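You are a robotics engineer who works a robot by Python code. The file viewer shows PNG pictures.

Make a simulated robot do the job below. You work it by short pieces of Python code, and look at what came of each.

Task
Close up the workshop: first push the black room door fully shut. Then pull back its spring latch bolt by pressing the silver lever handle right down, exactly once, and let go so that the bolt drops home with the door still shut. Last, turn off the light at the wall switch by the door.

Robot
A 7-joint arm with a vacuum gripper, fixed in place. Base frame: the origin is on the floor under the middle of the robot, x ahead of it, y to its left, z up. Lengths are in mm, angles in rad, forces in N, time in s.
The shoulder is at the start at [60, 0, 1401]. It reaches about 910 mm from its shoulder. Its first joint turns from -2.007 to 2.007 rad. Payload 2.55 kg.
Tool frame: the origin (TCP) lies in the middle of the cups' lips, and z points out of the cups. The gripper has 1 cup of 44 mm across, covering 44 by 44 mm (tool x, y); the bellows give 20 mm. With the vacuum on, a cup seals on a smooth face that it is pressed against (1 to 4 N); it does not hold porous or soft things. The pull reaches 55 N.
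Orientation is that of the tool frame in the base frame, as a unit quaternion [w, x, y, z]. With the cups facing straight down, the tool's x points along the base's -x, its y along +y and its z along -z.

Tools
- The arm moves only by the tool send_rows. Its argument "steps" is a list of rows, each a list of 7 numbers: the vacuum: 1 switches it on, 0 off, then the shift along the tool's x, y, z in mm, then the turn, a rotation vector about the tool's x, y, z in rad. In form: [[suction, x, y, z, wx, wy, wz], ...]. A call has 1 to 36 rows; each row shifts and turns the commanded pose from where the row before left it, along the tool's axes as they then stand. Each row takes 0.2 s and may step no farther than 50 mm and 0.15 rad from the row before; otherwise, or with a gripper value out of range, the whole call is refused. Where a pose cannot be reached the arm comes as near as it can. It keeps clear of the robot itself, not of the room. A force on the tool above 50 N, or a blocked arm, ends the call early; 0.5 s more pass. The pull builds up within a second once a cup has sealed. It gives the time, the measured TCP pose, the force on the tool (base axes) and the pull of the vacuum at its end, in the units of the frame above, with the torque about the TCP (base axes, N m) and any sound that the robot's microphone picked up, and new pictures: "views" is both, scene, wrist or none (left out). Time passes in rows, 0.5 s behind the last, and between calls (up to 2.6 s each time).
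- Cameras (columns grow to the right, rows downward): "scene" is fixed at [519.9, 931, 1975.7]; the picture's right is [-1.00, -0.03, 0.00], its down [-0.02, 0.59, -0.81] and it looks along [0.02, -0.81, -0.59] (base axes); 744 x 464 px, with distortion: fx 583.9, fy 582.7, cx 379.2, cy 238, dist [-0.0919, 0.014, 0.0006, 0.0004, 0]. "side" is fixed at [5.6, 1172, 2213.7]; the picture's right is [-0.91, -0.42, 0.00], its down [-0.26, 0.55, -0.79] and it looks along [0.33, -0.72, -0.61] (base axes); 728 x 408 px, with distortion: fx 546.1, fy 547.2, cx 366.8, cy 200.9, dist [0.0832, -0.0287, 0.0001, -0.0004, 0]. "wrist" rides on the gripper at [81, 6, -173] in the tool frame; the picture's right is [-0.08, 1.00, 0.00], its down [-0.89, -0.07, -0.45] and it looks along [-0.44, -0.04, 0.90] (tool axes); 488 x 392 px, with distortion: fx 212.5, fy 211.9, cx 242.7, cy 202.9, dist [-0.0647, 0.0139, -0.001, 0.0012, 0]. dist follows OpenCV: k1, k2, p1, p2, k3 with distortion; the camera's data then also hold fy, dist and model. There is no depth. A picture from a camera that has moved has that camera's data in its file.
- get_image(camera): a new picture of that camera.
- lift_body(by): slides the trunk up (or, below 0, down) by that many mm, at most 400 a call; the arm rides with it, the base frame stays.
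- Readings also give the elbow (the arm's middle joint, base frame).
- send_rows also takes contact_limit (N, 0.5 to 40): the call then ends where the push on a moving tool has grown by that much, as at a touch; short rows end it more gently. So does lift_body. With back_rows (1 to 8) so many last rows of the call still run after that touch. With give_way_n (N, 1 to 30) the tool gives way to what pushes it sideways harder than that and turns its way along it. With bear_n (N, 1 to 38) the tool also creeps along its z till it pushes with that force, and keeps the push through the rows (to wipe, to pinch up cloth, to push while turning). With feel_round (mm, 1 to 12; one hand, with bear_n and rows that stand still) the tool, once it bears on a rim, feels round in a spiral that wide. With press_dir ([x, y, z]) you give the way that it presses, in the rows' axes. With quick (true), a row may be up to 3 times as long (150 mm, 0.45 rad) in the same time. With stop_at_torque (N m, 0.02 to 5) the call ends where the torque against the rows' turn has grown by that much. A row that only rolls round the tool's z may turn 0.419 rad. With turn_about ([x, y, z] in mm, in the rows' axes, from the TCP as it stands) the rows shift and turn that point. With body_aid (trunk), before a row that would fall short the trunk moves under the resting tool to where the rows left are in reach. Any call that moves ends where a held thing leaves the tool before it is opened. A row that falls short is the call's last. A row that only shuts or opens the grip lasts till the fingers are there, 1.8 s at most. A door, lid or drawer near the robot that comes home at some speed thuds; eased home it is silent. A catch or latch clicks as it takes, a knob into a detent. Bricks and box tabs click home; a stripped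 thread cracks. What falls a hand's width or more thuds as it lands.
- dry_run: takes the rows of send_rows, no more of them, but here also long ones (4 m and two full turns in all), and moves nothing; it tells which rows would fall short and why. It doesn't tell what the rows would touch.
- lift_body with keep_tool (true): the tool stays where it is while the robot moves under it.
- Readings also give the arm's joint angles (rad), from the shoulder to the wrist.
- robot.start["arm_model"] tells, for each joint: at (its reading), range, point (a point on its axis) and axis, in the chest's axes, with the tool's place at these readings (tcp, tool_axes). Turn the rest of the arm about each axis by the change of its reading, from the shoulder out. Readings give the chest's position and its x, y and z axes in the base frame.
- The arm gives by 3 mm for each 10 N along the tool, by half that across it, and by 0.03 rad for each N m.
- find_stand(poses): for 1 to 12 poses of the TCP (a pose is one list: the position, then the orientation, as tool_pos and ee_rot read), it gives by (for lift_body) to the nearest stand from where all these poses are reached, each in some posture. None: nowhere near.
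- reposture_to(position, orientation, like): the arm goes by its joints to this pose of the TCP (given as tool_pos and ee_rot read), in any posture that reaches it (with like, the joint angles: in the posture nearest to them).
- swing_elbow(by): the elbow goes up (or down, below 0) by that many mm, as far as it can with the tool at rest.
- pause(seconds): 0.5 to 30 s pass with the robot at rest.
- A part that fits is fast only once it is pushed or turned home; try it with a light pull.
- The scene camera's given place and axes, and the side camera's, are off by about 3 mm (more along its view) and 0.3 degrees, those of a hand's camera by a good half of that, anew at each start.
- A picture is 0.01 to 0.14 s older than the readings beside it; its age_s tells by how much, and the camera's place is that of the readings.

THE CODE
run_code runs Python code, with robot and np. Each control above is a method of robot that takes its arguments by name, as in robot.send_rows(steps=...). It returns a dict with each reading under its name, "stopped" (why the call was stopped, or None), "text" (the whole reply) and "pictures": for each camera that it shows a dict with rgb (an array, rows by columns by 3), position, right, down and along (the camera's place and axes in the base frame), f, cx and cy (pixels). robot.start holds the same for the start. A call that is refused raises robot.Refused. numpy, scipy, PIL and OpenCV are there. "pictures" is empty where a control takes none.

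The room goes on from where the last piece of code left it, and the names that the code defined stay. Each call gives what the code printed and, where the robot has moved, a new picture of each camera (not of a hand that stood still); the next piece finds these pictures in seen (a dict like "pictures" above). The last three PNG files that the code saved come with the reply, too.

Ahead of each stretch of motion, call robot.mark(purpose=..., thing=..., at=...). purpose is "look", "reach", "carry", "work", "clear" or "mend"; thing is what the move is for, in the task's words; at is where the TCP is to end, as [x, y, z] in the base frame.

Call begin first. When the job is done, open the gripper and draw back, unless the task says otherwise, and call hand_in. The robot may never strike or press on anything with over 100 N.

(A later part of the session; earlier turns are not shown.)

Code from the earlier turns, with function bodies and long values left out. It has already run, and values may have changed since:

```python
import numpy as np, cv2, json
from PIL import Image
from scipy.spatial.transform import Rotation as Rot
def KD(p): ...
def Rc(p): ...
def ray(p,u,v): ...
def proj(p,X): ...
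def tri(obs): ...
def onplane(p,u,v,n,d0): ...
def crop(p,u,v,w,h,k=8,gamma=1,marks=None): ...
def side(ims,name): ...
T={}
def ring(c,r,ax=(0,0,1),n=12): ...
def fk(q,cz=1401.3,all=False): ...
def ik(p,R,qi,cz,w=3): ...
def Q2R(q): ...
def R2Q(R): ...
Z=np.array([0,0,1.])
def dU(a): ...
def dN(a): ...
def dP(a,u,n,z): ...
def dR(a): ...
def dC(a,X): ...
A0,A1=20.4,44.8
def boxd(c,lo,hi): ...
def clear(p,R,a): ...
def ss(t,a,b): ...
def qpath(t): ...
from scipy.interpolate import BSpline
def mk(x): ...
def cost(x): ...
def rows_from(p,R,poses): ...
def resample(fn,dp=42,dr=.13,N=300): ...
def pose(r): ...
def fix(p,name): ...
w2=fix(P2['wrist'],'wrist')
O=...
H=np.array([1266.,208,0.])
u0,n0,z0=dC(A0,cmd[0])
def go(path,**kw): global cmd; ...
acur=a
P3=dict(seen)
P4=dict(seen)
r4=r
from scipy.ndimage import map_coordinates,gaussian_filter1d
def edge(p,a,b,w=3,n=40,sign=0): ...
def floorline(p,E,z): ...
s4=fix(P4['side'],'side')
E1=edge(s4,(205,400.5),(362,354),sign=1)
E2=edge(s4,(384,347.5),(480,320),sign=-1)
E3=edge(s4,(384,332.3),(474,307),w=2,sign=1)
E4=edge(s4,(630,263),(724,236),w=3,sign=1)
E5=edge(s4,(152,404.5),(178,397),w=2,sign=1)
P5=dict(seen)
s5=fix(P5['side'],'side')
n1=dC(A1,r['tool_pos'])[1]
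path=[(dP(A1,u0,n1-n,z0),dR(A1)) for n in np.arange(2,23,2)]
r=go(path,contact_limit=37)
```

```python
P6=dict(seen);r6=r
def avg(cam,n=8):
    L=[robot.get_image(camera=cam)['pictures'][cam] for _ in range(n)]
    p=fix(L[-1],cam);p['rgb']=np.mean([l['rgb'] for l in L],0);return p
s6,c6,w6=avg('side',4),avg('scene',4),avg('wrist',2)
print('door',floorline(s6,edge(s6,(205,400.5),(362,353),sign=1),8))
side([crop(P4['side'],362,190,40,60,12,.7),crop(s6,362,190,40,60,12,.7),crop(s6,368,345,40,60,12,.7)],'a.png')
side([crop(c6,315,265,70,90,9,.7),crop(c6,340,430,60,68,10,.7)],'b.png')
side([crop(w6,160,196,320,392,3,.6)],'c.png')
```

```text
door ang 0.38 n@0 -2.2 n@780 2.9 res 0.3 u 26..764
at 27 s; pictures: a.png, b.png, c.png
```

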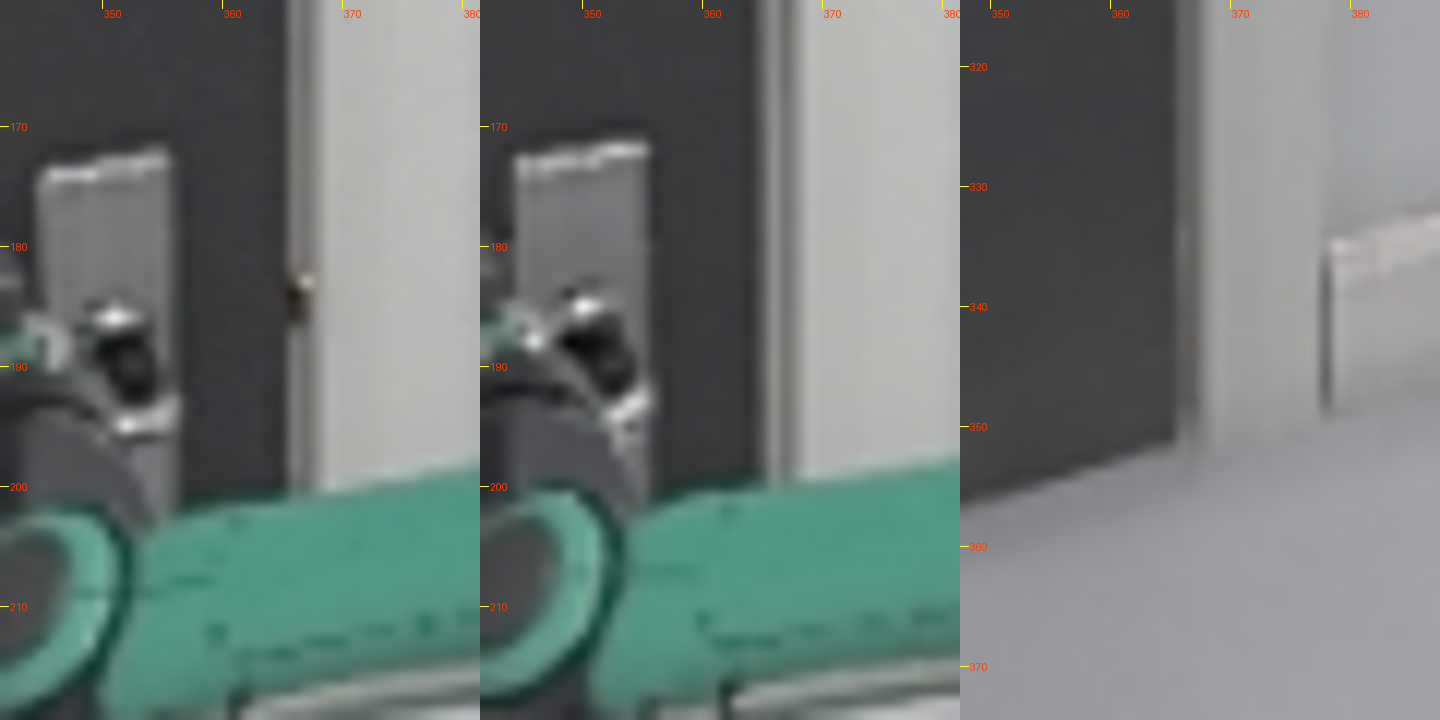

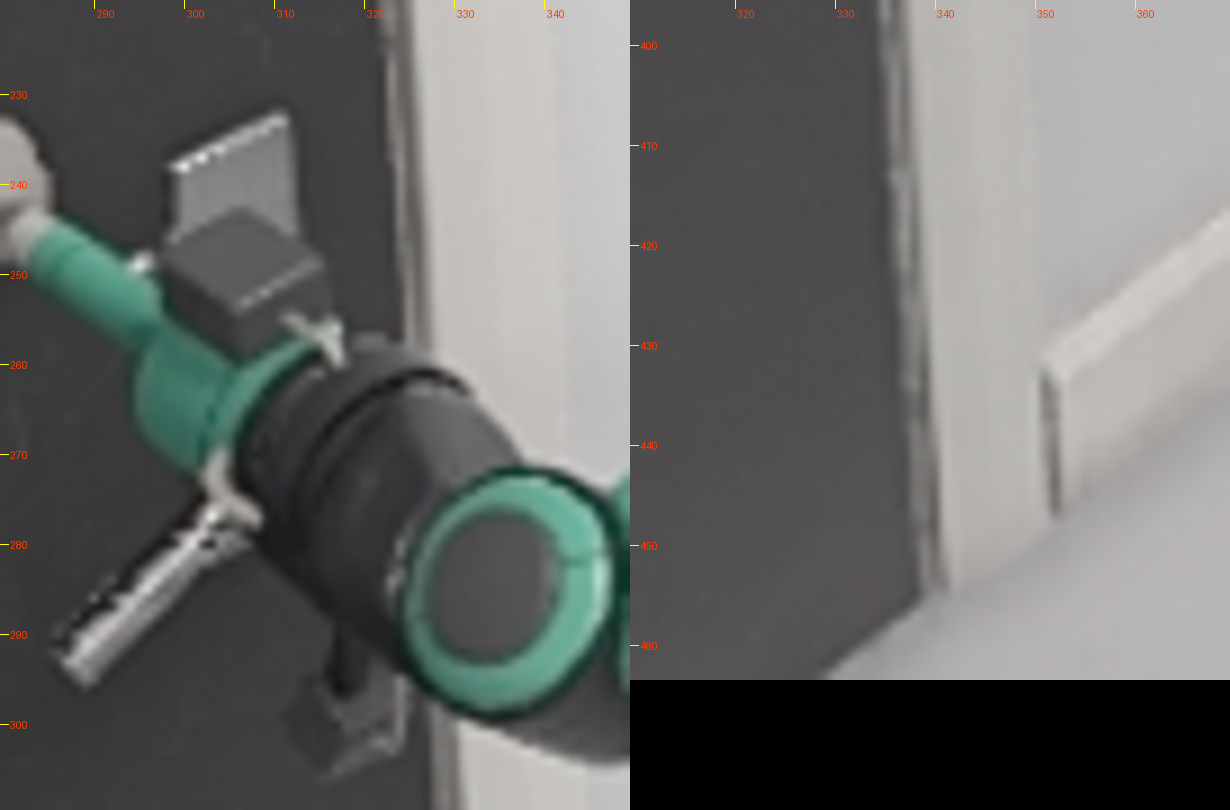

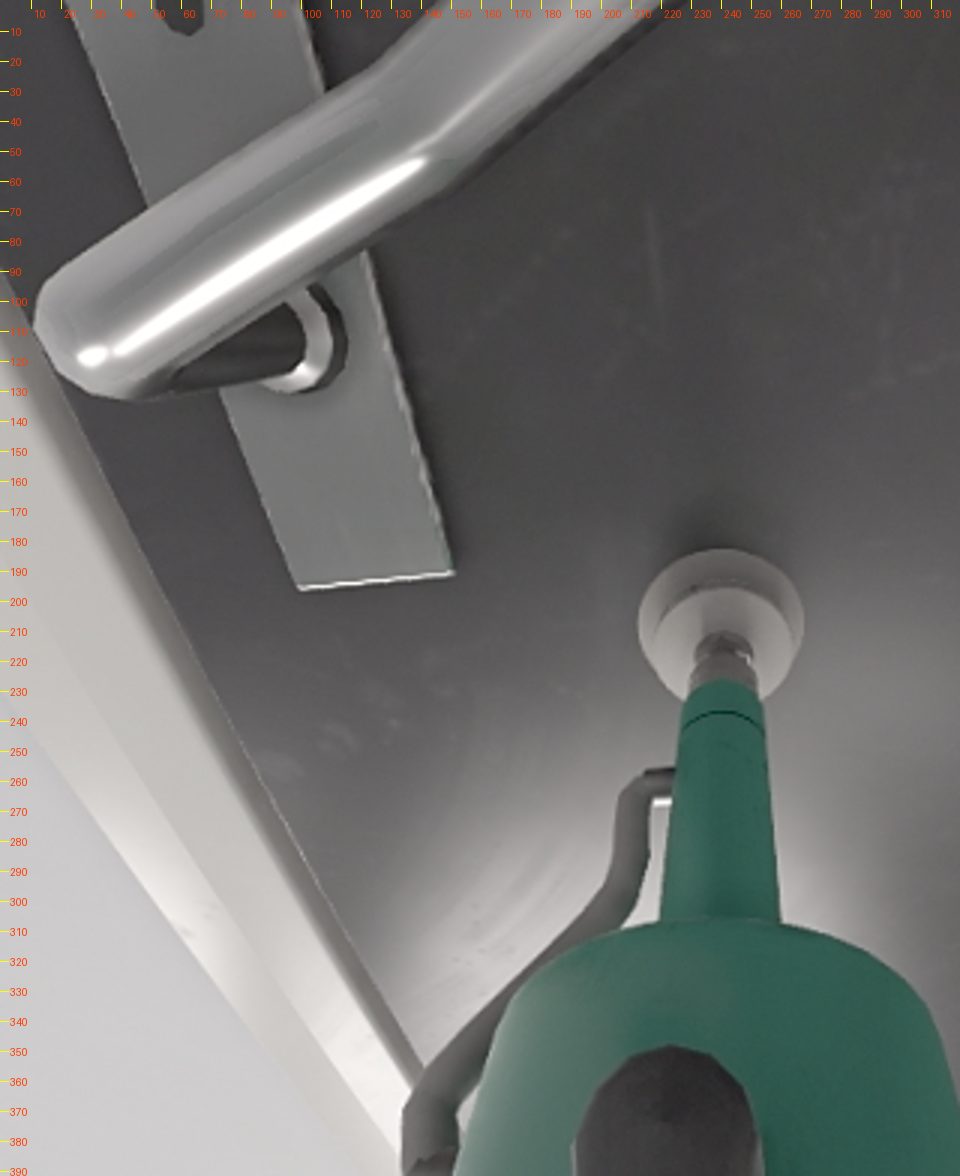

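```python
AD=44.42
def dpl(p,u,v,n,a=AD): return dC(a,onplane(p,u,v,dN(a),dN(a)@H+n))
w3,w4=fix(P3['wrist'],'wrist'),fix(P4['wrist'],'wrist')
# plate width from the three wrist views gives the depth
for nm,w,a,pts in [('P2',w2,A0,[(177.3,164.5),(140.3,168),(127.2,37.2)]),('P3',w3,acur,[(163,179),(117.5,183),(92.5,14)]),('P4',w4,43.82,[(153,189),(101,193.3)]),('P6',w6,AD,[(151,191),(99.5,196.3)])]:
    for n in (1,4,7): print(nm,n,[dpl(w,*x,n,a) for x in pts])
print('door face',dC(43.82,r4['tool_pos'])+[0,20,0],dC(AD,r6['tool_pos'])+[0,20,0])
for n in (52,56,60):
    print(n,'P2',[dpl(w2,*x,n,A0) for x in [(119,108),(196.5,105),(274.5,85.5),(160,95.5),(162,118)]])
    print(n,'P4',[dpl(w4,*x,n,43.82) for x in [(37,113),(164,107.5),(301,72),(110,90),(114,129)]])
    print(n,'P6',[dpl(w6,*x,n) for x in [(33,112),(137,43),(185,5)]],dpl(c6,287,293,n-5))
print('rose',dpl(w6,94,111.5,6))
```

```text
P2 1 [array([ 703.3 ,    1.  , 1080.91]), array([ 744.9 ,    1.  , 1080.97]), array([723.82,   1.  , 963.91])]
P2 4 [array([ 702.29,    4.  , 1080.12]), array([ 743.33,    4.  , 1080.18]), array([722.53,   4.  , 964.7 ])]
P2 7 [array([ 701.28,    7.  , 1079.32]), array([ 741.76,    7.  , 1079.39]), array([721.25,   7.  , 965.5 ])]
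P3 1 [array([ 703.48,    1.  , 1079.86]), array([ 745.5 ,    1.  , 1080.26]), array([724.63,   1.  , 962.22])]
P3 4 [array([ 702.19,    4.  , 1078.85]), array([ 743.48,    4.  , 1079.25]), array([722.97,   4.  , 963.26])]
P3 7 [array([ 700.9 ,    7.  , 1077.84]), array([ 741.46,    7.  , 1078.23]), array([721.31,   7.  , 964.31])]
P4 1 [array([ 702.05,    1.  , 1079.1 ]), array([ 744.34,    1.  , 1079.  ])]
P4 4 [array([ 700.64,    4.  , 1077.95]), array([ 742.09,    4.  , 1077.84])]
P4 7 [array([ 699.24,    7.  , 1076.79]), array([ 739.84,    7.  , 1076.69])]
P6 1 [array([ 703.3 ,    1.  , 1082.01]), array([ 745.74,    1.  , 1082.5 ])]
P6 4 [array([ 701.9 ,    4.  , 1080.85]), array([ 743.5 ,    4.  , 1081.32])]
P6 7 [array([ 700.5 ,    7.  , 1079.68]), array([ 741.26,    7.  , 1080.15])]
door face [ 633.77   -0.62 1103.1 ] [ 632.33   -0.9  1103.2 ]
52 P2 [array([ 721.23,   52.  , 1020.05]), array([ 662.48,   52.  , 1024.06]), array([ 604.95,   52.  , 1016.04]), array([ 688.04,   52.  , 1015.02]), array([ 690.19,   52.  , 1030.5 ])]
52 P4 [array([ 721.19,   52.  , 1018.74]), array([ 663.77,   52.  , 1022.47]), array([ 605.45,   52.  , 1013.61]), array([ 685.05,   52.  , 1013.42]), array([ 688.42,   52.  , 1029.03])]
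52 P6 [array([ 723.  ,   52.  , 1019.19]), array([668.94,  52.  , 999.16]), array([647.92,  52.  , 989.02])] [618.23  47.   966.88]
56 P2 [array([ 719.06,   56.  , 1020.11]), array([ 661.69,   56.  , 1024.03]), array([ 605.52,   56.  , 1016.2 ]), array([ 686.65,   56.  , 1015.2 ]), array([ 688.75,   56.  , 1030.31])]
56 P4 [array([ 717.57,   56.  , 1018.84]), array([ 662.48,   56.  , 1022.42]), array([ 606.52,   56.  , 1013.92]), array([ 682.89,   56.  , 1013.74]), array([ 686.13,   56.  , 1028.72])]
56 P6 [array([ 719.4 ,   56.  , 1019.34]), array([ 667.48,   56.  , 1000.1 ]), array([647.3 ,  56.  , 990.37])] [615.84  51.   970.95]
60 P2 [array([ 716.89,   60.  , 1020.17]), array([ 660.9 ,   60.  , 1023.99]), array([ 606.08,   60.  , 1016.35]), array([ 685.26,   60.  , 1015.38]), array([ 687.31,   60.  , 1030.13])]
60 P4 [array([ 713.95,   60.  , 1018.94]), array([ 661.19,   60.  , 1022.38]), array([ 607.6 ,   60.  , 1014.23]), array([ 680.74,   60.  , 1014.06]), array([ 683.84,   60.  , 1028.4 ])]
60 P6 [array([ 715.8 ,   60.  , 1019.49]), array([ 666.03,   60.  , 1001.05]), array([646.68,  60.  , 991.71])] [613.46  55.   975.02]
rose [ 723.62    6.   1021.64]
at 27 s; pictures: none, as the robot has not moved
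```

```python
PU,PZ=722.5,1021.5
def lev(th,n,roll=None):
    t=np.radians(th);x,y=92.4,14.3
    roll=th+8 if roll is None else roll
    return dP(A1,PU-(x*np.cos(t)+y*np.sin(t)),n,PZ-x*np.sin(t)+y*np.cos(t)),dR(A1)@Rot.from_rotvec([0,0,-np.radians(roll)]).as_matrix()
n1=dC(A1,r['tool_pos'])[1];cmd=(dP(A1,u0,n1,z0),dR(A1))
pe,Re=lev(19,n1);print(dC(A1,pe))
def lerp(a,b,t): return a[0]+(b[0]-a[0])*t,a[1]@Rot.from_rotvec(Rot.from_matrix(a[1].T@b[1]).as_rotvec()*t).as_matrix()
w=np.cumsum([.3,.6,1,1,1,1,1,1,1,.7,.4]);path=[lerp(cmd,(pe,Re),t) for t in w/w[-1]]
robot.mark(purpose='reach',thing='silver lever handle',at=[float(x) for x in pe])
r=go(path,bear_n=9);print(dC(A1,r['tool_pos']))
```

```text
[ 630.48  -16.7  1004.94]
t: 29.6
tool_pos: [833.3, -245.7, 1002.6]
ee_rot: [0.575, 0.105, 0.701, -0.409]
contact_force: [-6.7, 7.1, 6.0]
ft_torque: [0.16, 0.13, -0.01]
pull: 0.1
joint angles: [0.099, 1.19, 0.108, 0.923, 0.922, -0.892, -1.155]
elbow: [363.7, -30.5, 1168.1]
joints allow a turn about the tool's z of: [4.363, -1.745]
trunk travel left (down, up): [-653.0, 337.0]
chest position: [1.2, 2.5, 1101.0]
chest axes: [[1.0, 0.0001, 0.0], [-0.0001, 1.0, -0.0021], [0.0, 0.0021, 1.0]]
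stopped: None
[ 626.72  -17.04 1002.6 ]
at 30 s; pictures: scene, wrist, side
```

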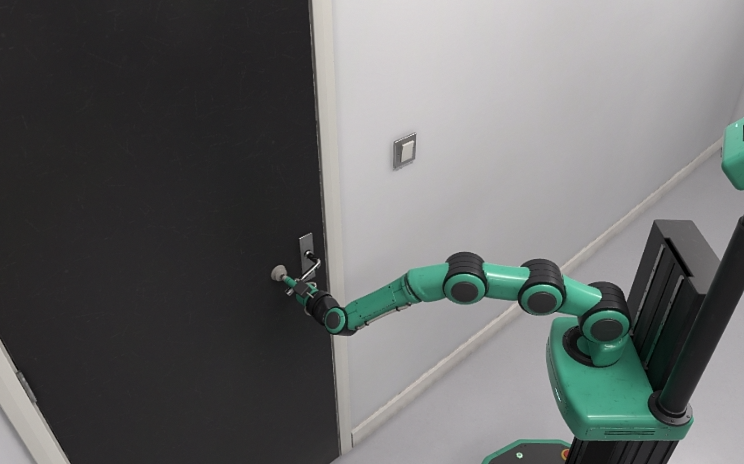

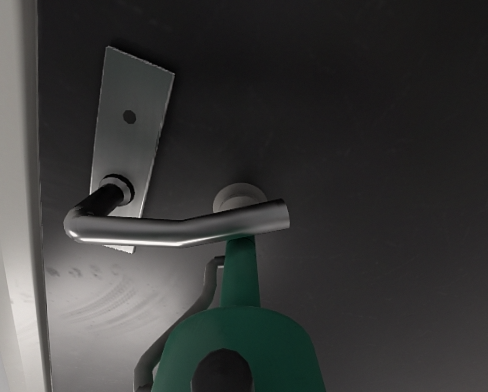

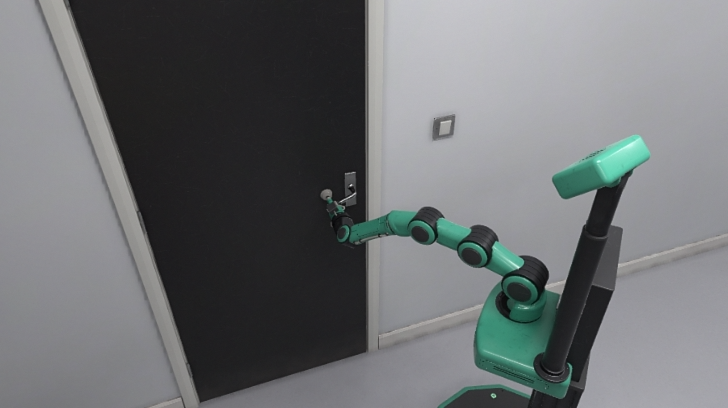

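```python
P7=dict(seen);r7=r
pm,Rm=pose(r);print('rot off',Rot.from_matrix(cmd[1].T@Rm).as_rotvec()*57.3)
n1=dC(A1,pm)[1];cmd=(pm,Rm)
path=[lev(t,n1) for t in (21,23,24.5,26,27,28,29)]+[lev(29,n1)]*6
robot.mark(purpose='work',thing='silver lever handle',at=[float(x) for x in lev(42,n1-10)[0]])
r=go(path,bear_n=14,contact_limit=25);print(dC(A1,r['tool_pos']))
def F(r): f=np.array(r['contact_force']);return np.array([f@dU(A1),f@dN(A1),f[2]])
print(F(r))
```

```text
rot off [-1.24 -0.34  0.09]
t: 32.5
tool_pos: [836.5, -257.0, 989.1]
ee_rot: [0.533, 0.051, 0.705, -0.466]
contact_force: [-7.7, 9.5, 3.2]
mean force: [-3.97, 6.5, 4.27]
ft_torque: [0.18, 0.19, -0.03]
pull: 0.1
joint angles: [0.112, 1.272, 0.075, 0.857, 0.934, -0.892, -1.351]
elbow: [368.5, -38.5, 1147.4]
joints allow a turn about the tool's z of: [4.538, -1.571]
trunk travel left (down, up): [-653.0, 337.0]
chest position: [1.1, 2.8, 1101.0]
chest axes: [[1.0, 0.0003, 0.0], [-0.0003, 1.0, -0.0023], [0.0, 0.0023, 1.0]]
heard: click
stopped: None
[632.42 -27.31 989.1 ]
[-1.23 12.17  3.2 ]
at 33 s; pictures: scene, wrist, side
```

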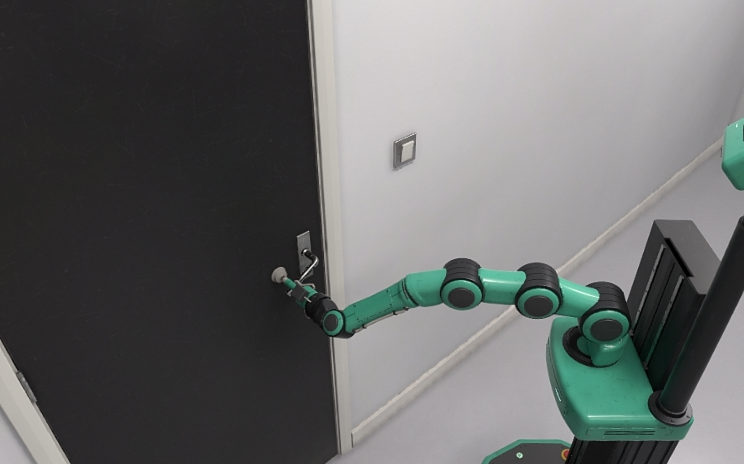

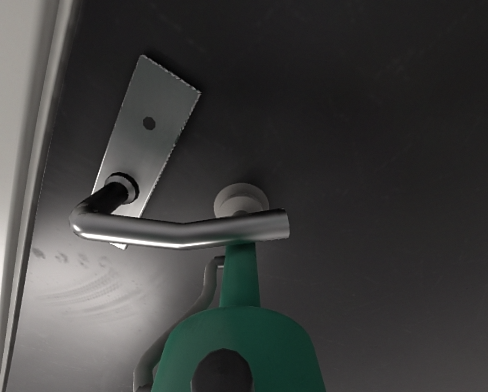

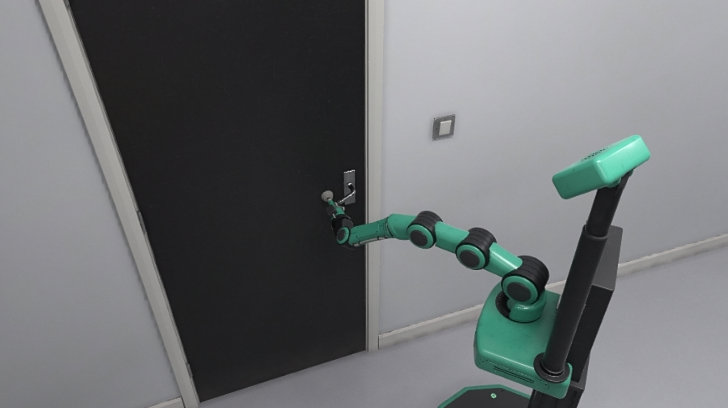

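```python
P8=dict(seen);r8=r
s8=fix(P8['side'],'side');print('door',floorline(s8,edge(s8,(205,400.5),(362,351.5),sign=1),8))
path=[lev(t,n1) for t in np.arange(30.5,58,1.5)]
r=go(path,bear_n=10,contact_limit=18);print(dC(A1,r['tool_pos']),F(r))
def theta(r): c=dC(A1,r['tool_pos']);return np.degrees(np.arctan2(PZ-c[2],PU-c[0])+np.arctan2(14.3,92.4))
print(theta(r))
```

```text
door ang -0.47 n@0 -2.4 n@780 -8.8 res 0.4 u 26..767
t: 36.0
tool_pos: [828.7, -261.9, 969.1]
ee_rot: [0.437, -0.058, 0.713, -0.546]
contact_force: [-0.4, 6.0, 1.5]
ft_torque: [0.15, 0.06, -0.32]
pull: 0.0
joint angles: [0.11, 1.299, 0.059, 0.869, 0.967, -0.906, -1.686]
elbow: [370.1, -36.3, 1140.0]
joints allow a turn about the tool's z of: [4.887, -1.222]
trunk travel left (down, up): [-654.0, 336.0]
chest position: [2.0, 1.0, 1101.5]
chest axes: [[1.0, -0.0014, -0.0015], [0.0014, 1.0, -0.0016], [0.0015, 0.0016, 1.0]]
stopped in row 15: the force on the tool changed by as much as was asked; the commanded pose now lies on the row's line, as far along as the tool got
stopped: stopped in row 15: the force on the tool changed by as much as was asked; the commanded pose now lies on the row's line, as far along as the tool got
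[641.4  -25.29 969.1 ] [-3.94  4.54  1.5 ]
41.66548947804484
at 36 s; pictures: scene, wrist, side
```

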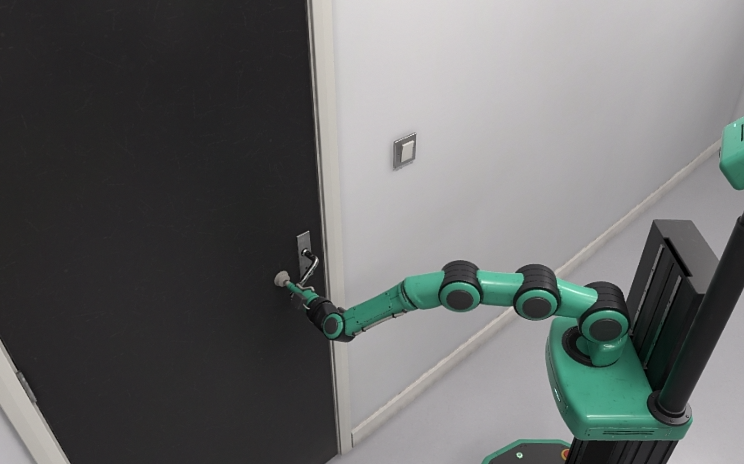

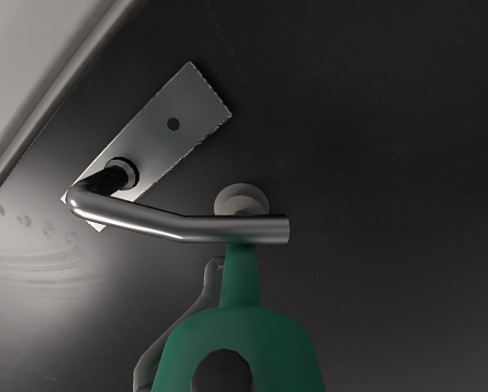

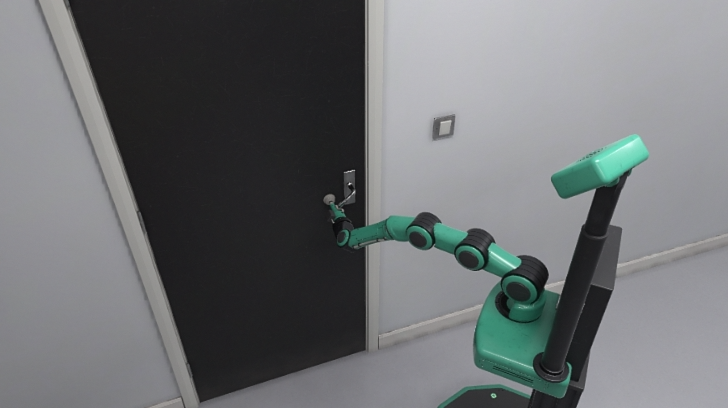

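```python
P9=dict(seen);r9=r;AC=45.28
w9=fix(P9['wrist'],'wrist')
def levpts(th):
    t=np.radians(th);return [dP(AC,PU-(x*np.cos(t)+y*np.sin(t)),n,PZ-x*np.sin(t)+y*np.cos(t)) for x,y,n in [(0,0,6),(0,0,52),(59.5,2,53),(117.5,-6.5,52)]]
side([crop(w9,180,180,280,200,4,.6,proj(w9,levpts(40)+levpts(45)))],'a.png')
for nm,w,pts in [('P8',fix(P8['wrist'],'wrist'),[(184,235),(287,224)]),('P9',w9,[(184,228),(288,229)])]:
    k,t=[dpl(w,*x,52,AC) for x in pts];print(nm,k,t,np.degrees(np.arctan2(PZ-k[2],PU-k[0]))+2,np.degrees(np.arctan2(PZ-t[2],PU-t[0]))-3.2)
print(Rot.from_matrix(dR(A1).T@pose(r)[1]).as_rotvec()*57.3)
```

```text
P8 [665.75  52.   997.75] [620.44  52.   959.51] 24.70732330155758 28.07506073658585
P9 [671.26  52.   988.08] [633.9   52.   941.83] 35.10908575872013 38.76217032792204
[  0.72   1.91 -55.96]
at 36 s; pictures: a.png
```

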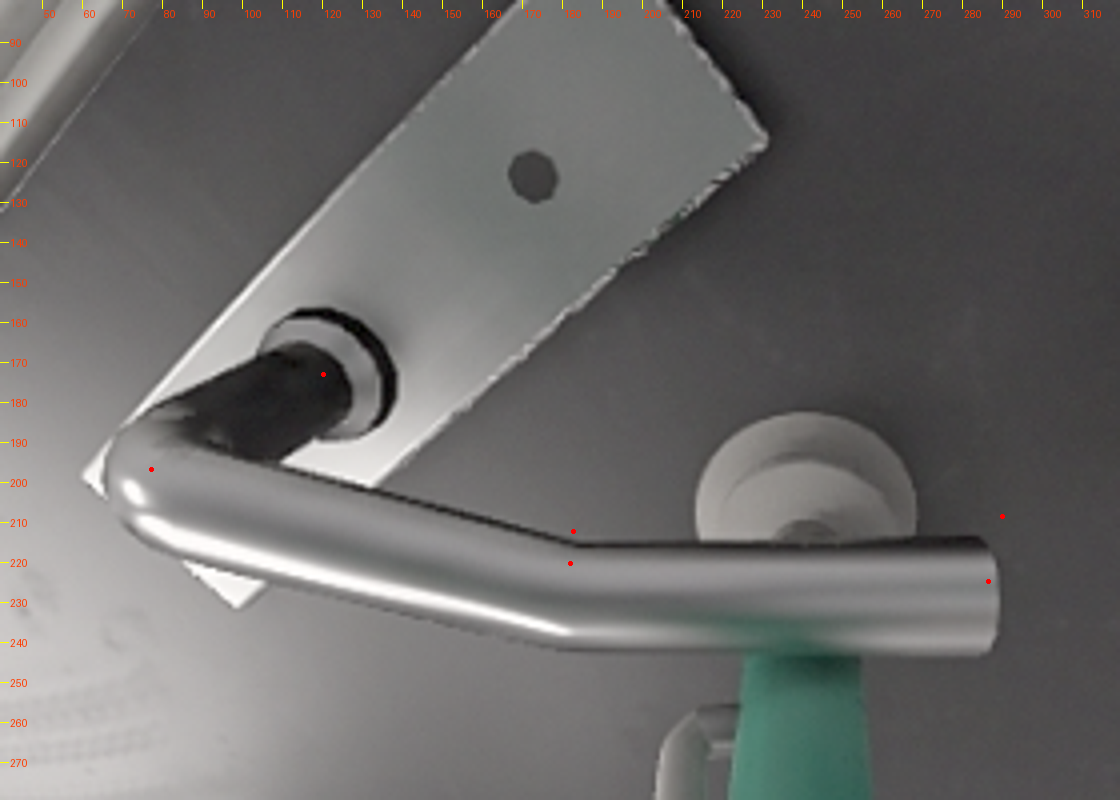

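```python
pm,Rm=pose(r);n1=dC(A1,pm)[1];cmd=(pm,dR(A1)@Rot.from_rotvec([0,0,-np.radians(56)]).as_matrix())
ths=[39,35,30,25,20,15,10,5,0,-4,-7]
path=[lev(t,n1,roll=56*(t+7)/48.7) for t in ths]
robot.mark(purpose='clear',thing='silver lever handle',at=[float(x) for x in path[-1][0]])
r=go(path,bear_n=8);print(dC(A1,r['tool_pos']),F(r),Rot.from_matrix(dR(A1).T@pose(r)[1]).as_rotvec()*57.3)
```

```text
t: 38.7
tool_pos: [836.4, -255.6, 1042.9]
ee_rot: [0.645, 0.275, 0.657, -0.278]
contact_force: [-4.7, 6.3, -3.6]
ft_torque: [-0.13, -0.1, -0.03]
pull: 0.2
joint angles: [0.103, 1.129, 0.119, 0.885, 1.019, -0.859, -0.812]
elbow: [358.2, -27.5, 1187.0]
joints allow a turn about the tool's z of: [4.014, -2.094]
trunk travel left (down, up): [-654.0, 336.0]
chest position: [2.2, 1.3, 1101.7]
chest axes: [[1.0, 0.0, -0.0015], [0.0, 1.0, -0.0016], [0.0015, 0.0016, 1.0]]
heard: thud
stopped: None
[ 631.5   -26.25 1042.9 ] [-1.1   7.78 -3.6 ] [ 0.82  0.8  -0.6 ]
at 39 s; pictures: scene, wrist, side
```

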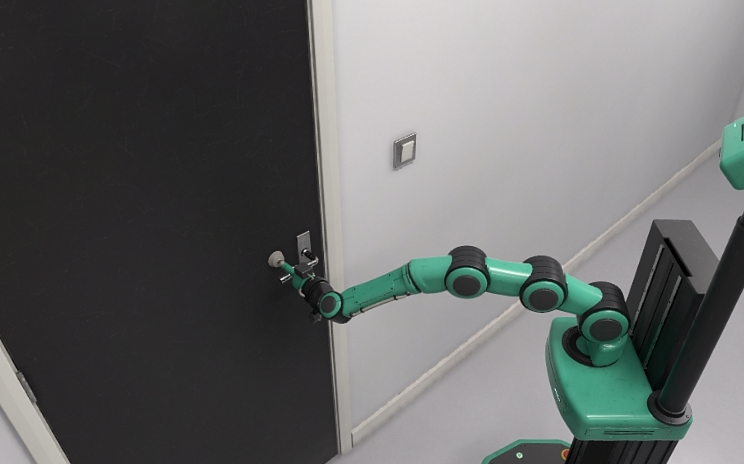

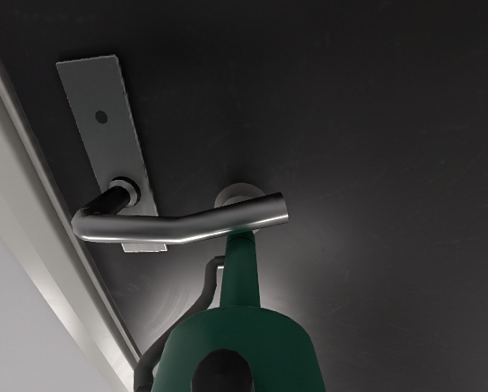

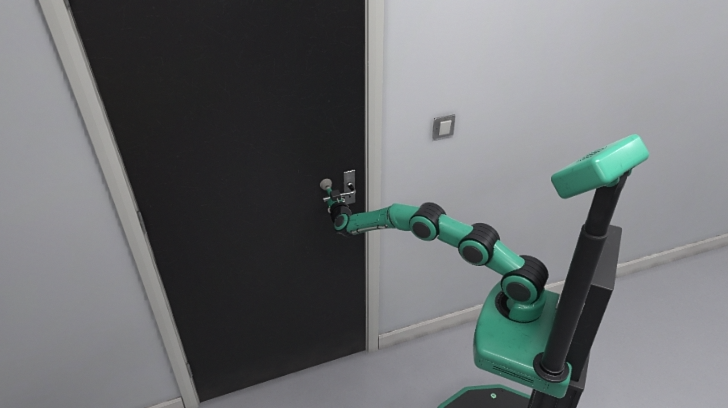

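```python
P10=dict(seen);w10=fix(P10['wrist'],'wrist')
print('lever tip',dpl(w10,286,207,52,AC))
pm,Rm=pose(r);c=dC(A1,pm);cmd=(pm,dR(A1))
SW=dC(A1,(T['rTL']+T['rTR'])/2);print(SW)
ctrl=np.array([c,[c[0],0,1062],[c[0]+15,40,1110],[800,95,1180],[1040,100,1224],[SW[0],80,1224],[SW[0],SW[1]+35,1224]])
k=np.r_[[0]*3,np.linspace(0,1,len(ctrl)-2),[1]*3];sp=BSpline(k,ctrl,3)
path=resample(lambda t:(dP(A1,*sp(t)),dR(A1+.45*t)),dp=32)
print(np.array([dC(A1,p) for p,_ in path]).round())
d=robot.dry_run(steps=rows_from(*cmd,path+[(dP(A1,SW[0],-20,1224),path[-1][1])]));print(d['text'])
if 'every row' in d['text']:
    robot.mark(purpose='reach',thing='wall switch',at=[float(x) for x in path[-1][0]])
    r=go(path);print(dC(A1,r['tool_pos']),F(r))
```

```text
lever tip [ 603.95   52.   1016.48]
[1093.61   10.6  1216.62]
[[ 632.  -14. 1052.]
 [ 638.    8. 1073.]
 [ 651.   26. 1093.]
 [ 671.   41. 1112.]
 [ 694.   53. 1127.]
 [ 720.   64. 1141.]
 [ 746.   72. 1152.]
 [ 774.   79. 1163.]
 [ 803.   85. 1172.]
 [ 832.   89. 1181.]
 [ 862.   92. 1188.]
 [ 891.   94. 1195.]
 [ 921.   96. 1201.]
 [ 951.   96. 1207.]
 [ 982.   96. 1212.]
 [1012.   94. 1216.]
 [1042.   91. 1220.]
 [1071.   82. 1223.]
 [1091.   61. 1224.]
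 [1094.   46. 1224.]]
every row is in reach
t: 43.7
tool_pos: [457.5, -530.1, 1230.8]
ee_rot: [0.648, 0.274, 0.655, -0.274]
contact_force: [-0.3, -0.6, 0.0]
ft_torque: [-0.01, -0.01, -0.01]
pull: 0.0
joint angles: [1.018, 0.099, 0.335, 1.751, -0.377, -0.639, 0.302]
elbow: [121.8, -97.0, 1385.2]
joints allow a turn about the tool's z of: [2.618, -3.316]
trunk travel left (down, up): [-653.0, 337.0]
chest position: [-0.6, -1.0, 1102.2]
chest axes: [[1.0, 0.0, -0.0001], [0.0, 1.0, 0.0001], [0.0001, -0.0001, 1.0]]
stopped: None
[1093.78   45.96 1230.8 ] [ 0.64 -0.21  0.  ]
at 44 s; pictures: scene, wrist, side
```

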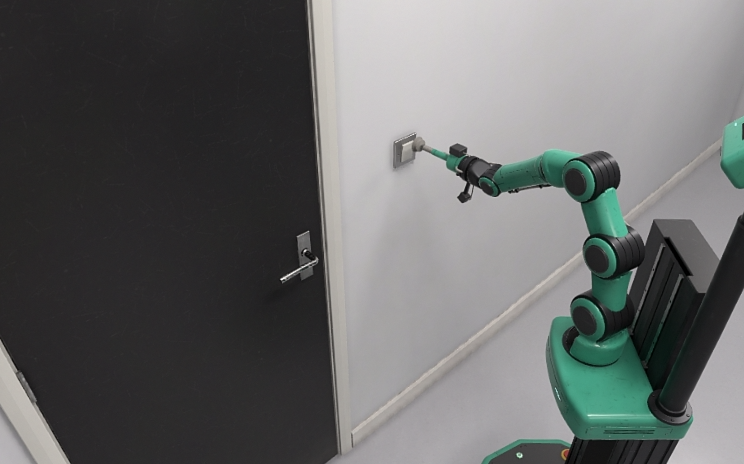

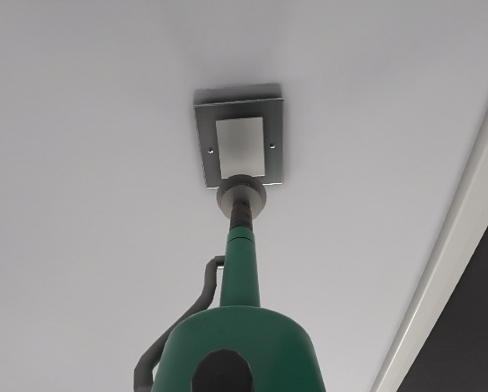

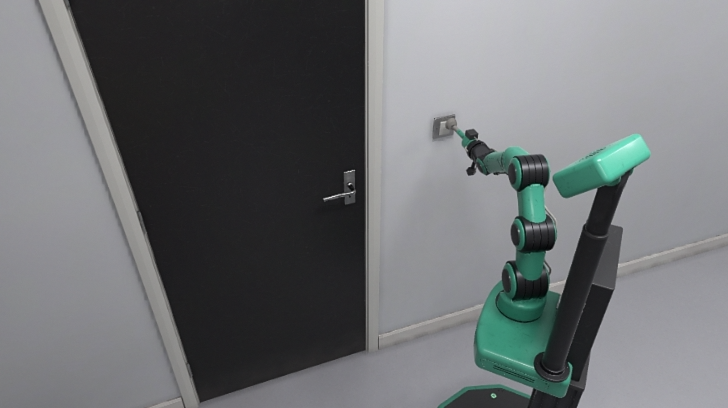

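```python
P11=dict(seen);w11=fix(P11['wrist'],'wrist');s11=fix(P11['side'],'side')
print('door',floorline(s11,edge(s11,(205,400.5),(362,351.5),sign=1),8))
side([crop(w11,240,145,130,130,7,.8,proj(w11,[T[k] for k in T if k[0] in 'rs' and k!='root']))],'a.png')
for k,x in dict(rTL=(264.5,175.5),rTR=(221,178.5),rBL=(262.3,117),rBR=(215.8,120.5)).items():
    X,e=tri(O[k]+[(w11,*x)]*2);print(k,dC(A1,X),np.array(e).ravel())
print({k:v['rgb'].mean() for k,v in P11.items()})
```

```text
door ang -0.47 n@0 -2.4 n@780 -8.9 res 0.3 u 26..767
rTL [1071.26   13.19 1219.4 ] [ 0.5 -0.3  0.5  0.4 -1.   2.   0.9 -1.2  0.9 -1.2]
rTR [1115.     14.3  1218.97] [ 0.5 -0.6  0.6  0.4 -1.1  1.2  1.6 -1.4  1.6 -1.4]
rBL [1071.56    6.55 1164.07] [ 0.2 -0.3  0.2  0.4 -0.6  1.   0.5 -0.7  0.5 -0.7]
rBR [1115.17    7.31 1163.84] [ 0.1 -0.3  0.4  0.2 -0.6  0.6  0.9 -0.7  0.9 -0.7]
{'scene': np.float64(103.68498176986776), 'wrist': np.float64(152.24303696888592), 'side': np.float64(111.15537577210371)}
at 44 s; pictures: a.png
```

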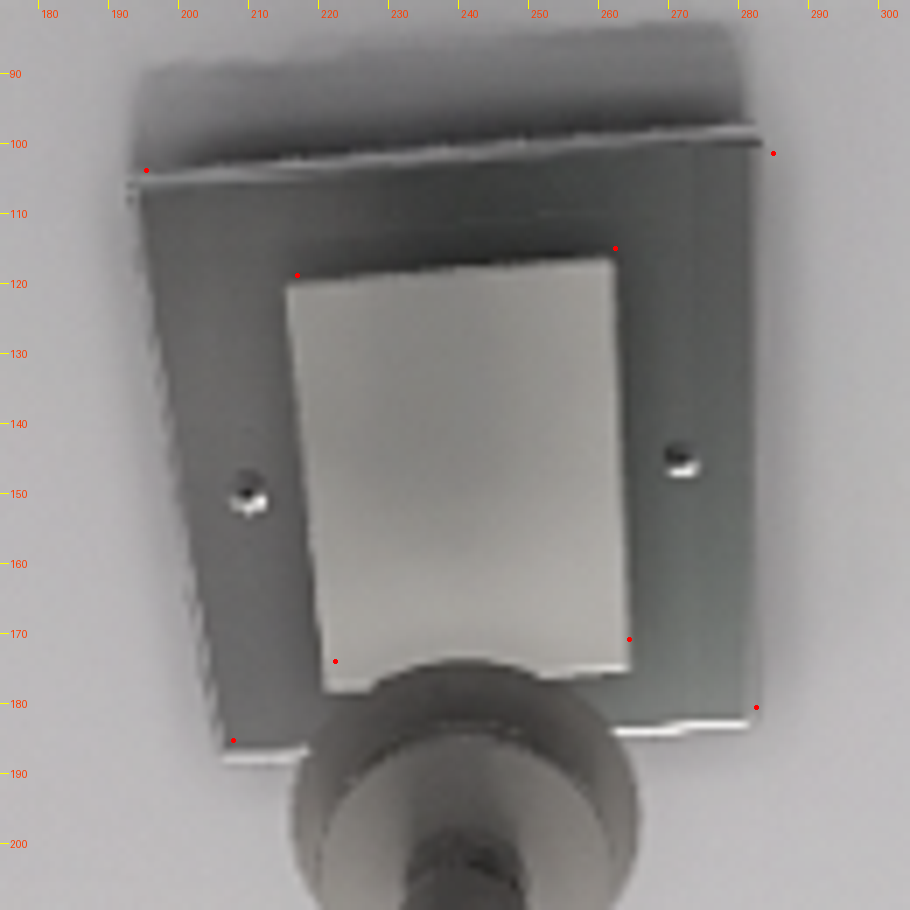

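```python
pm,Rm=pose(r);cmd=(pm,Rm);Rs=dR(AC)
path=[(dP(A1,1093.3,n,np.interp(n,[21,46],[1225,1230.8])),Rs) for n in [41.2,36.4,31.6,26.8,22,17.2,13,9,5,1,-3,-6,-9,-12,-14,-16,-18,-20]]
robot.mark(purpose='work',thing='wall switch',at=[float(x) for x in dP(A1,1093.3,-13,1225)])
r=go(path,contact_limit=10);print(dC(A1,r['tool_pos']),F(r))
```

```text
t: 48.0
tool_pos: [500.8, -569.7, 1226.6]
ee_rot: [0.653, 0.27, 0.656, -0.267]
contact_force: [-3.6, 5.5, 2.3]
ft_torque: [0.08, 0.07, -0.1]
pull: 0.1
joint angles: [0.995, 0.298, 0.29, 1.529, -0.4, -0.579, 0.34]
elbow: [148.8, -138.5, 1363.6]
joints allow a turn about the tool's z of: [2.618, -3.316]
trunk travel left (down, up): [-653.0, 337.0]
chest position: [-0.1, 1.0, 1101.1]
chest axes: [[1.0, 0.0, 0.0005], [0.0, 1.0, -0.0009], [-0.0005, 0.0009, 1.0]]
heard: click
stopped in row 18: the force on the tool changed by as much as was asked; the commanded pose now lies on the row's line, as far along as the tool got
stopped: stopped in row 18: the force on the tool changed by as much as was asked; the commanded pose now lies on the row's line, as far along as the tool got
[1090.96  -12.65 1226.6 ] [-1.32  6.44  2.3 ]
at 48 s; pictures: scene, wrist, side
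```

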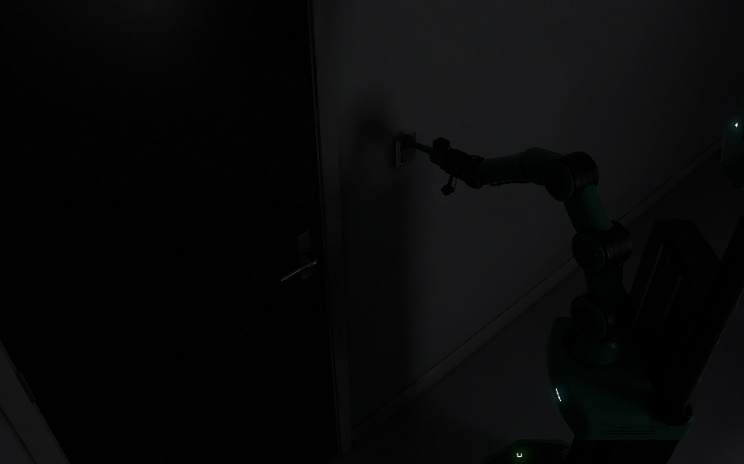

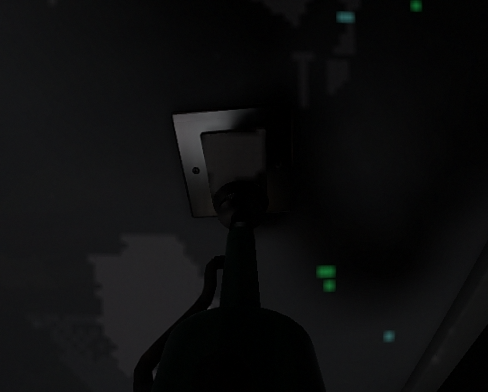

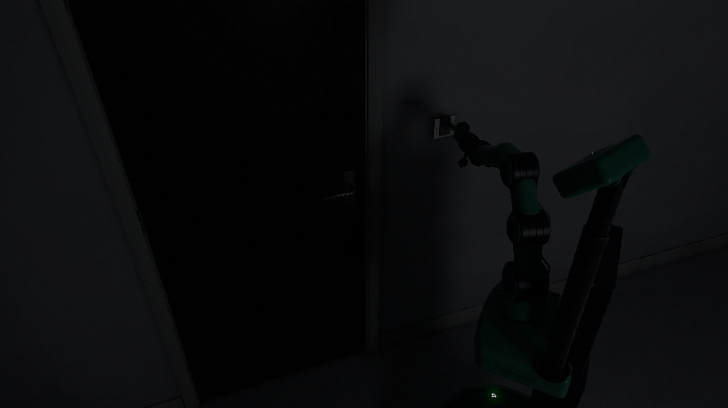

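```python
pm,Rm=pose(r);cmd=(pm,Rm)
path=[(pm+dN(AC)*d,Rm) for d in (12,35,65,95,120,135)]
d=robot.dry_run(steps=rows_from(*cmd,path));print(d['text'])
if 'every row' in d['text']:
    robot.mark(purpose='clear',thing='wall switch',at=[float(x) for x in path[-1][0]])
    r=go(path)
    sE=avg('side',6);print('door',floorline(sE,edge(sE,(205,400.5),(362,351.5),sign=1),8))
    Image.fromarray(np.clip(sE['rgb']*6,0,255).astype(np.uint8)).resize((1456,816),Image.LANCZOS).save('a.png')
```

```text
every row is in reach
t: 49.8
tool_pos: [405.1, -475.9, 1221.1]
ee_rot: [0.654, 0.269, 0.654, -0.268]
contact_force: [0.7, 0.0, -0.3]
ft_torque: [0.0, 0.02, -0.01]
pull: 0.2
joint angles: [1.077, -0.12, 0.391, 2.004, -0.442, -0.752, 0.335]
elbow: [87.1, -51.4, 1402.2]
joints allow a turn about the tool's z of: [2.618, -3.316]
trunk travel left (down, up): [-653.0, 337.0]
chest position: [-0.3, 0.0, 1100.5]
chest axes: [[1.0, 0.0, 0.0001], [0.0, 1.0, -0.0001], [-0.0001, 0.0001, 1.0]]
stopped: None
door ang -0.50 n@0 -1.3 n@780 -8.1 res 0.8 u 26..767
at 50 s; pictures: scene, wrist, side, a.png
```

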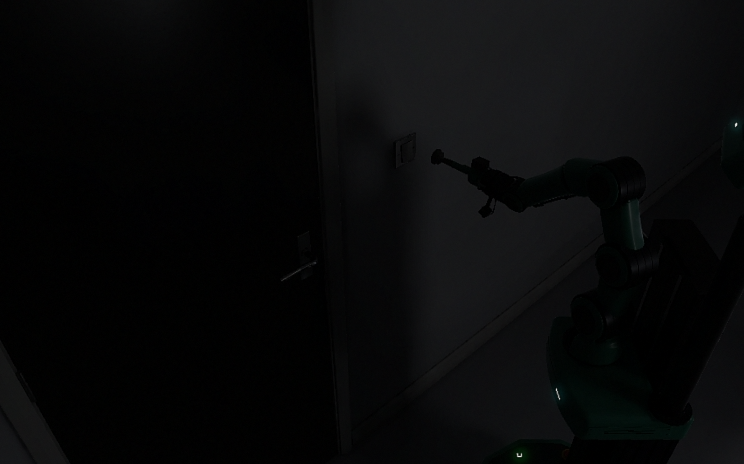

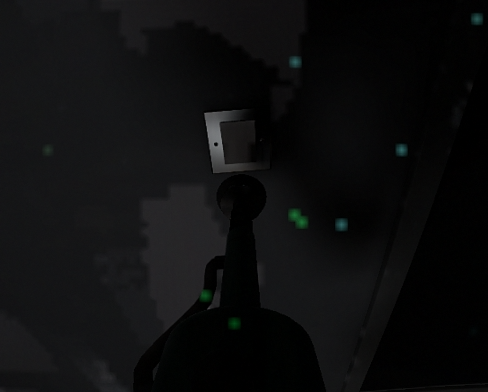

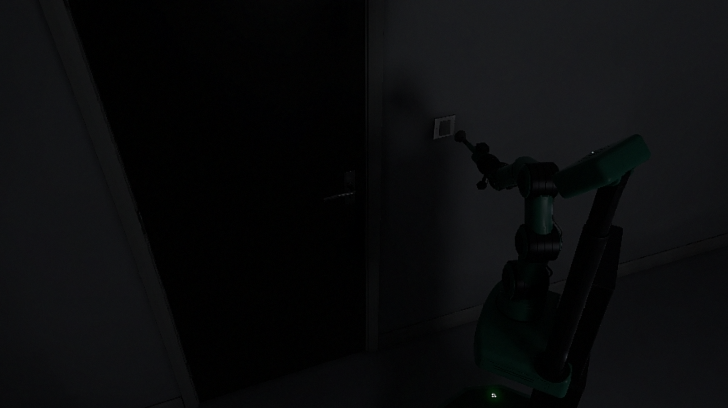

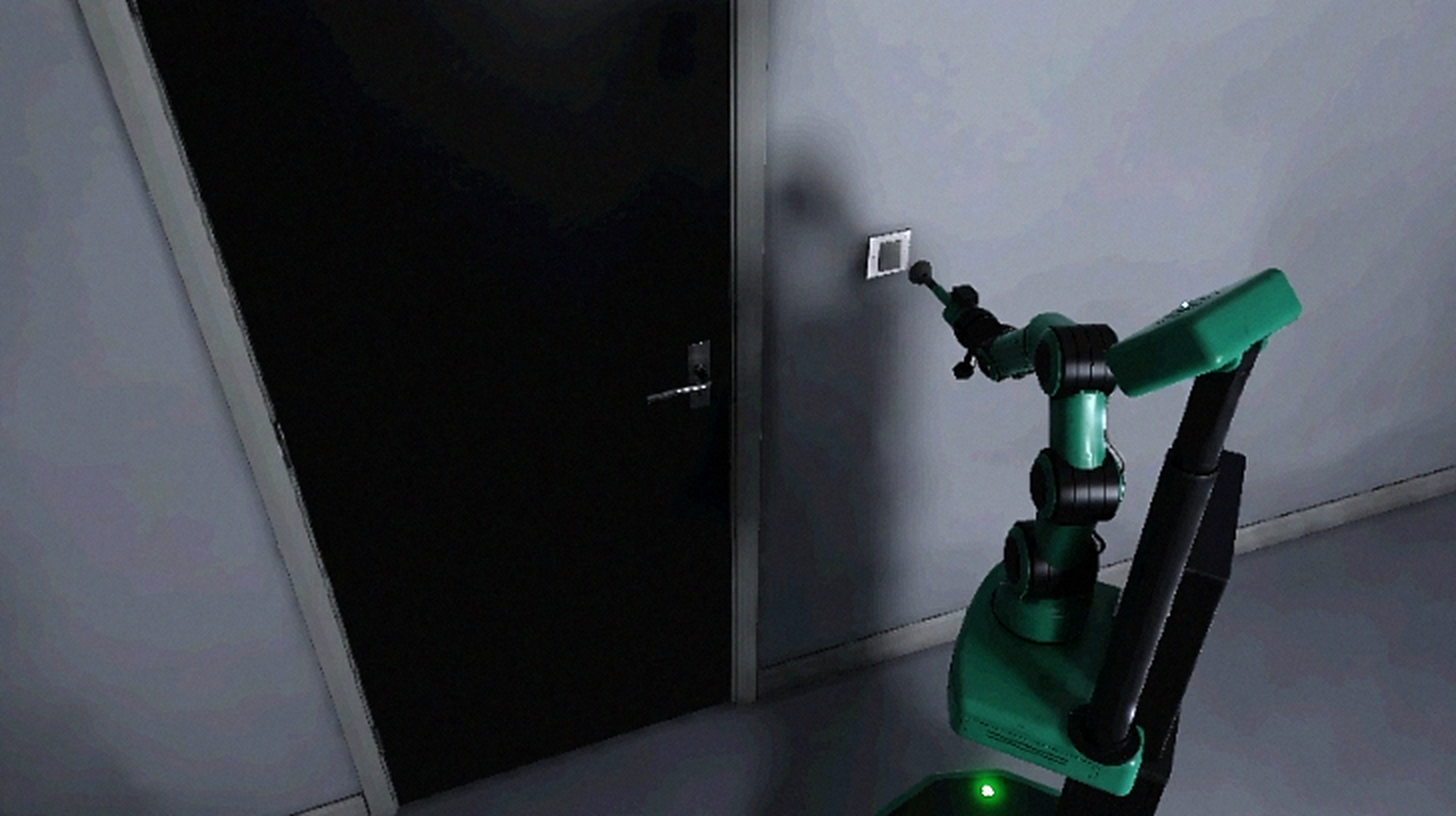

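Request:
hand_in()

```text
Handed in.
```

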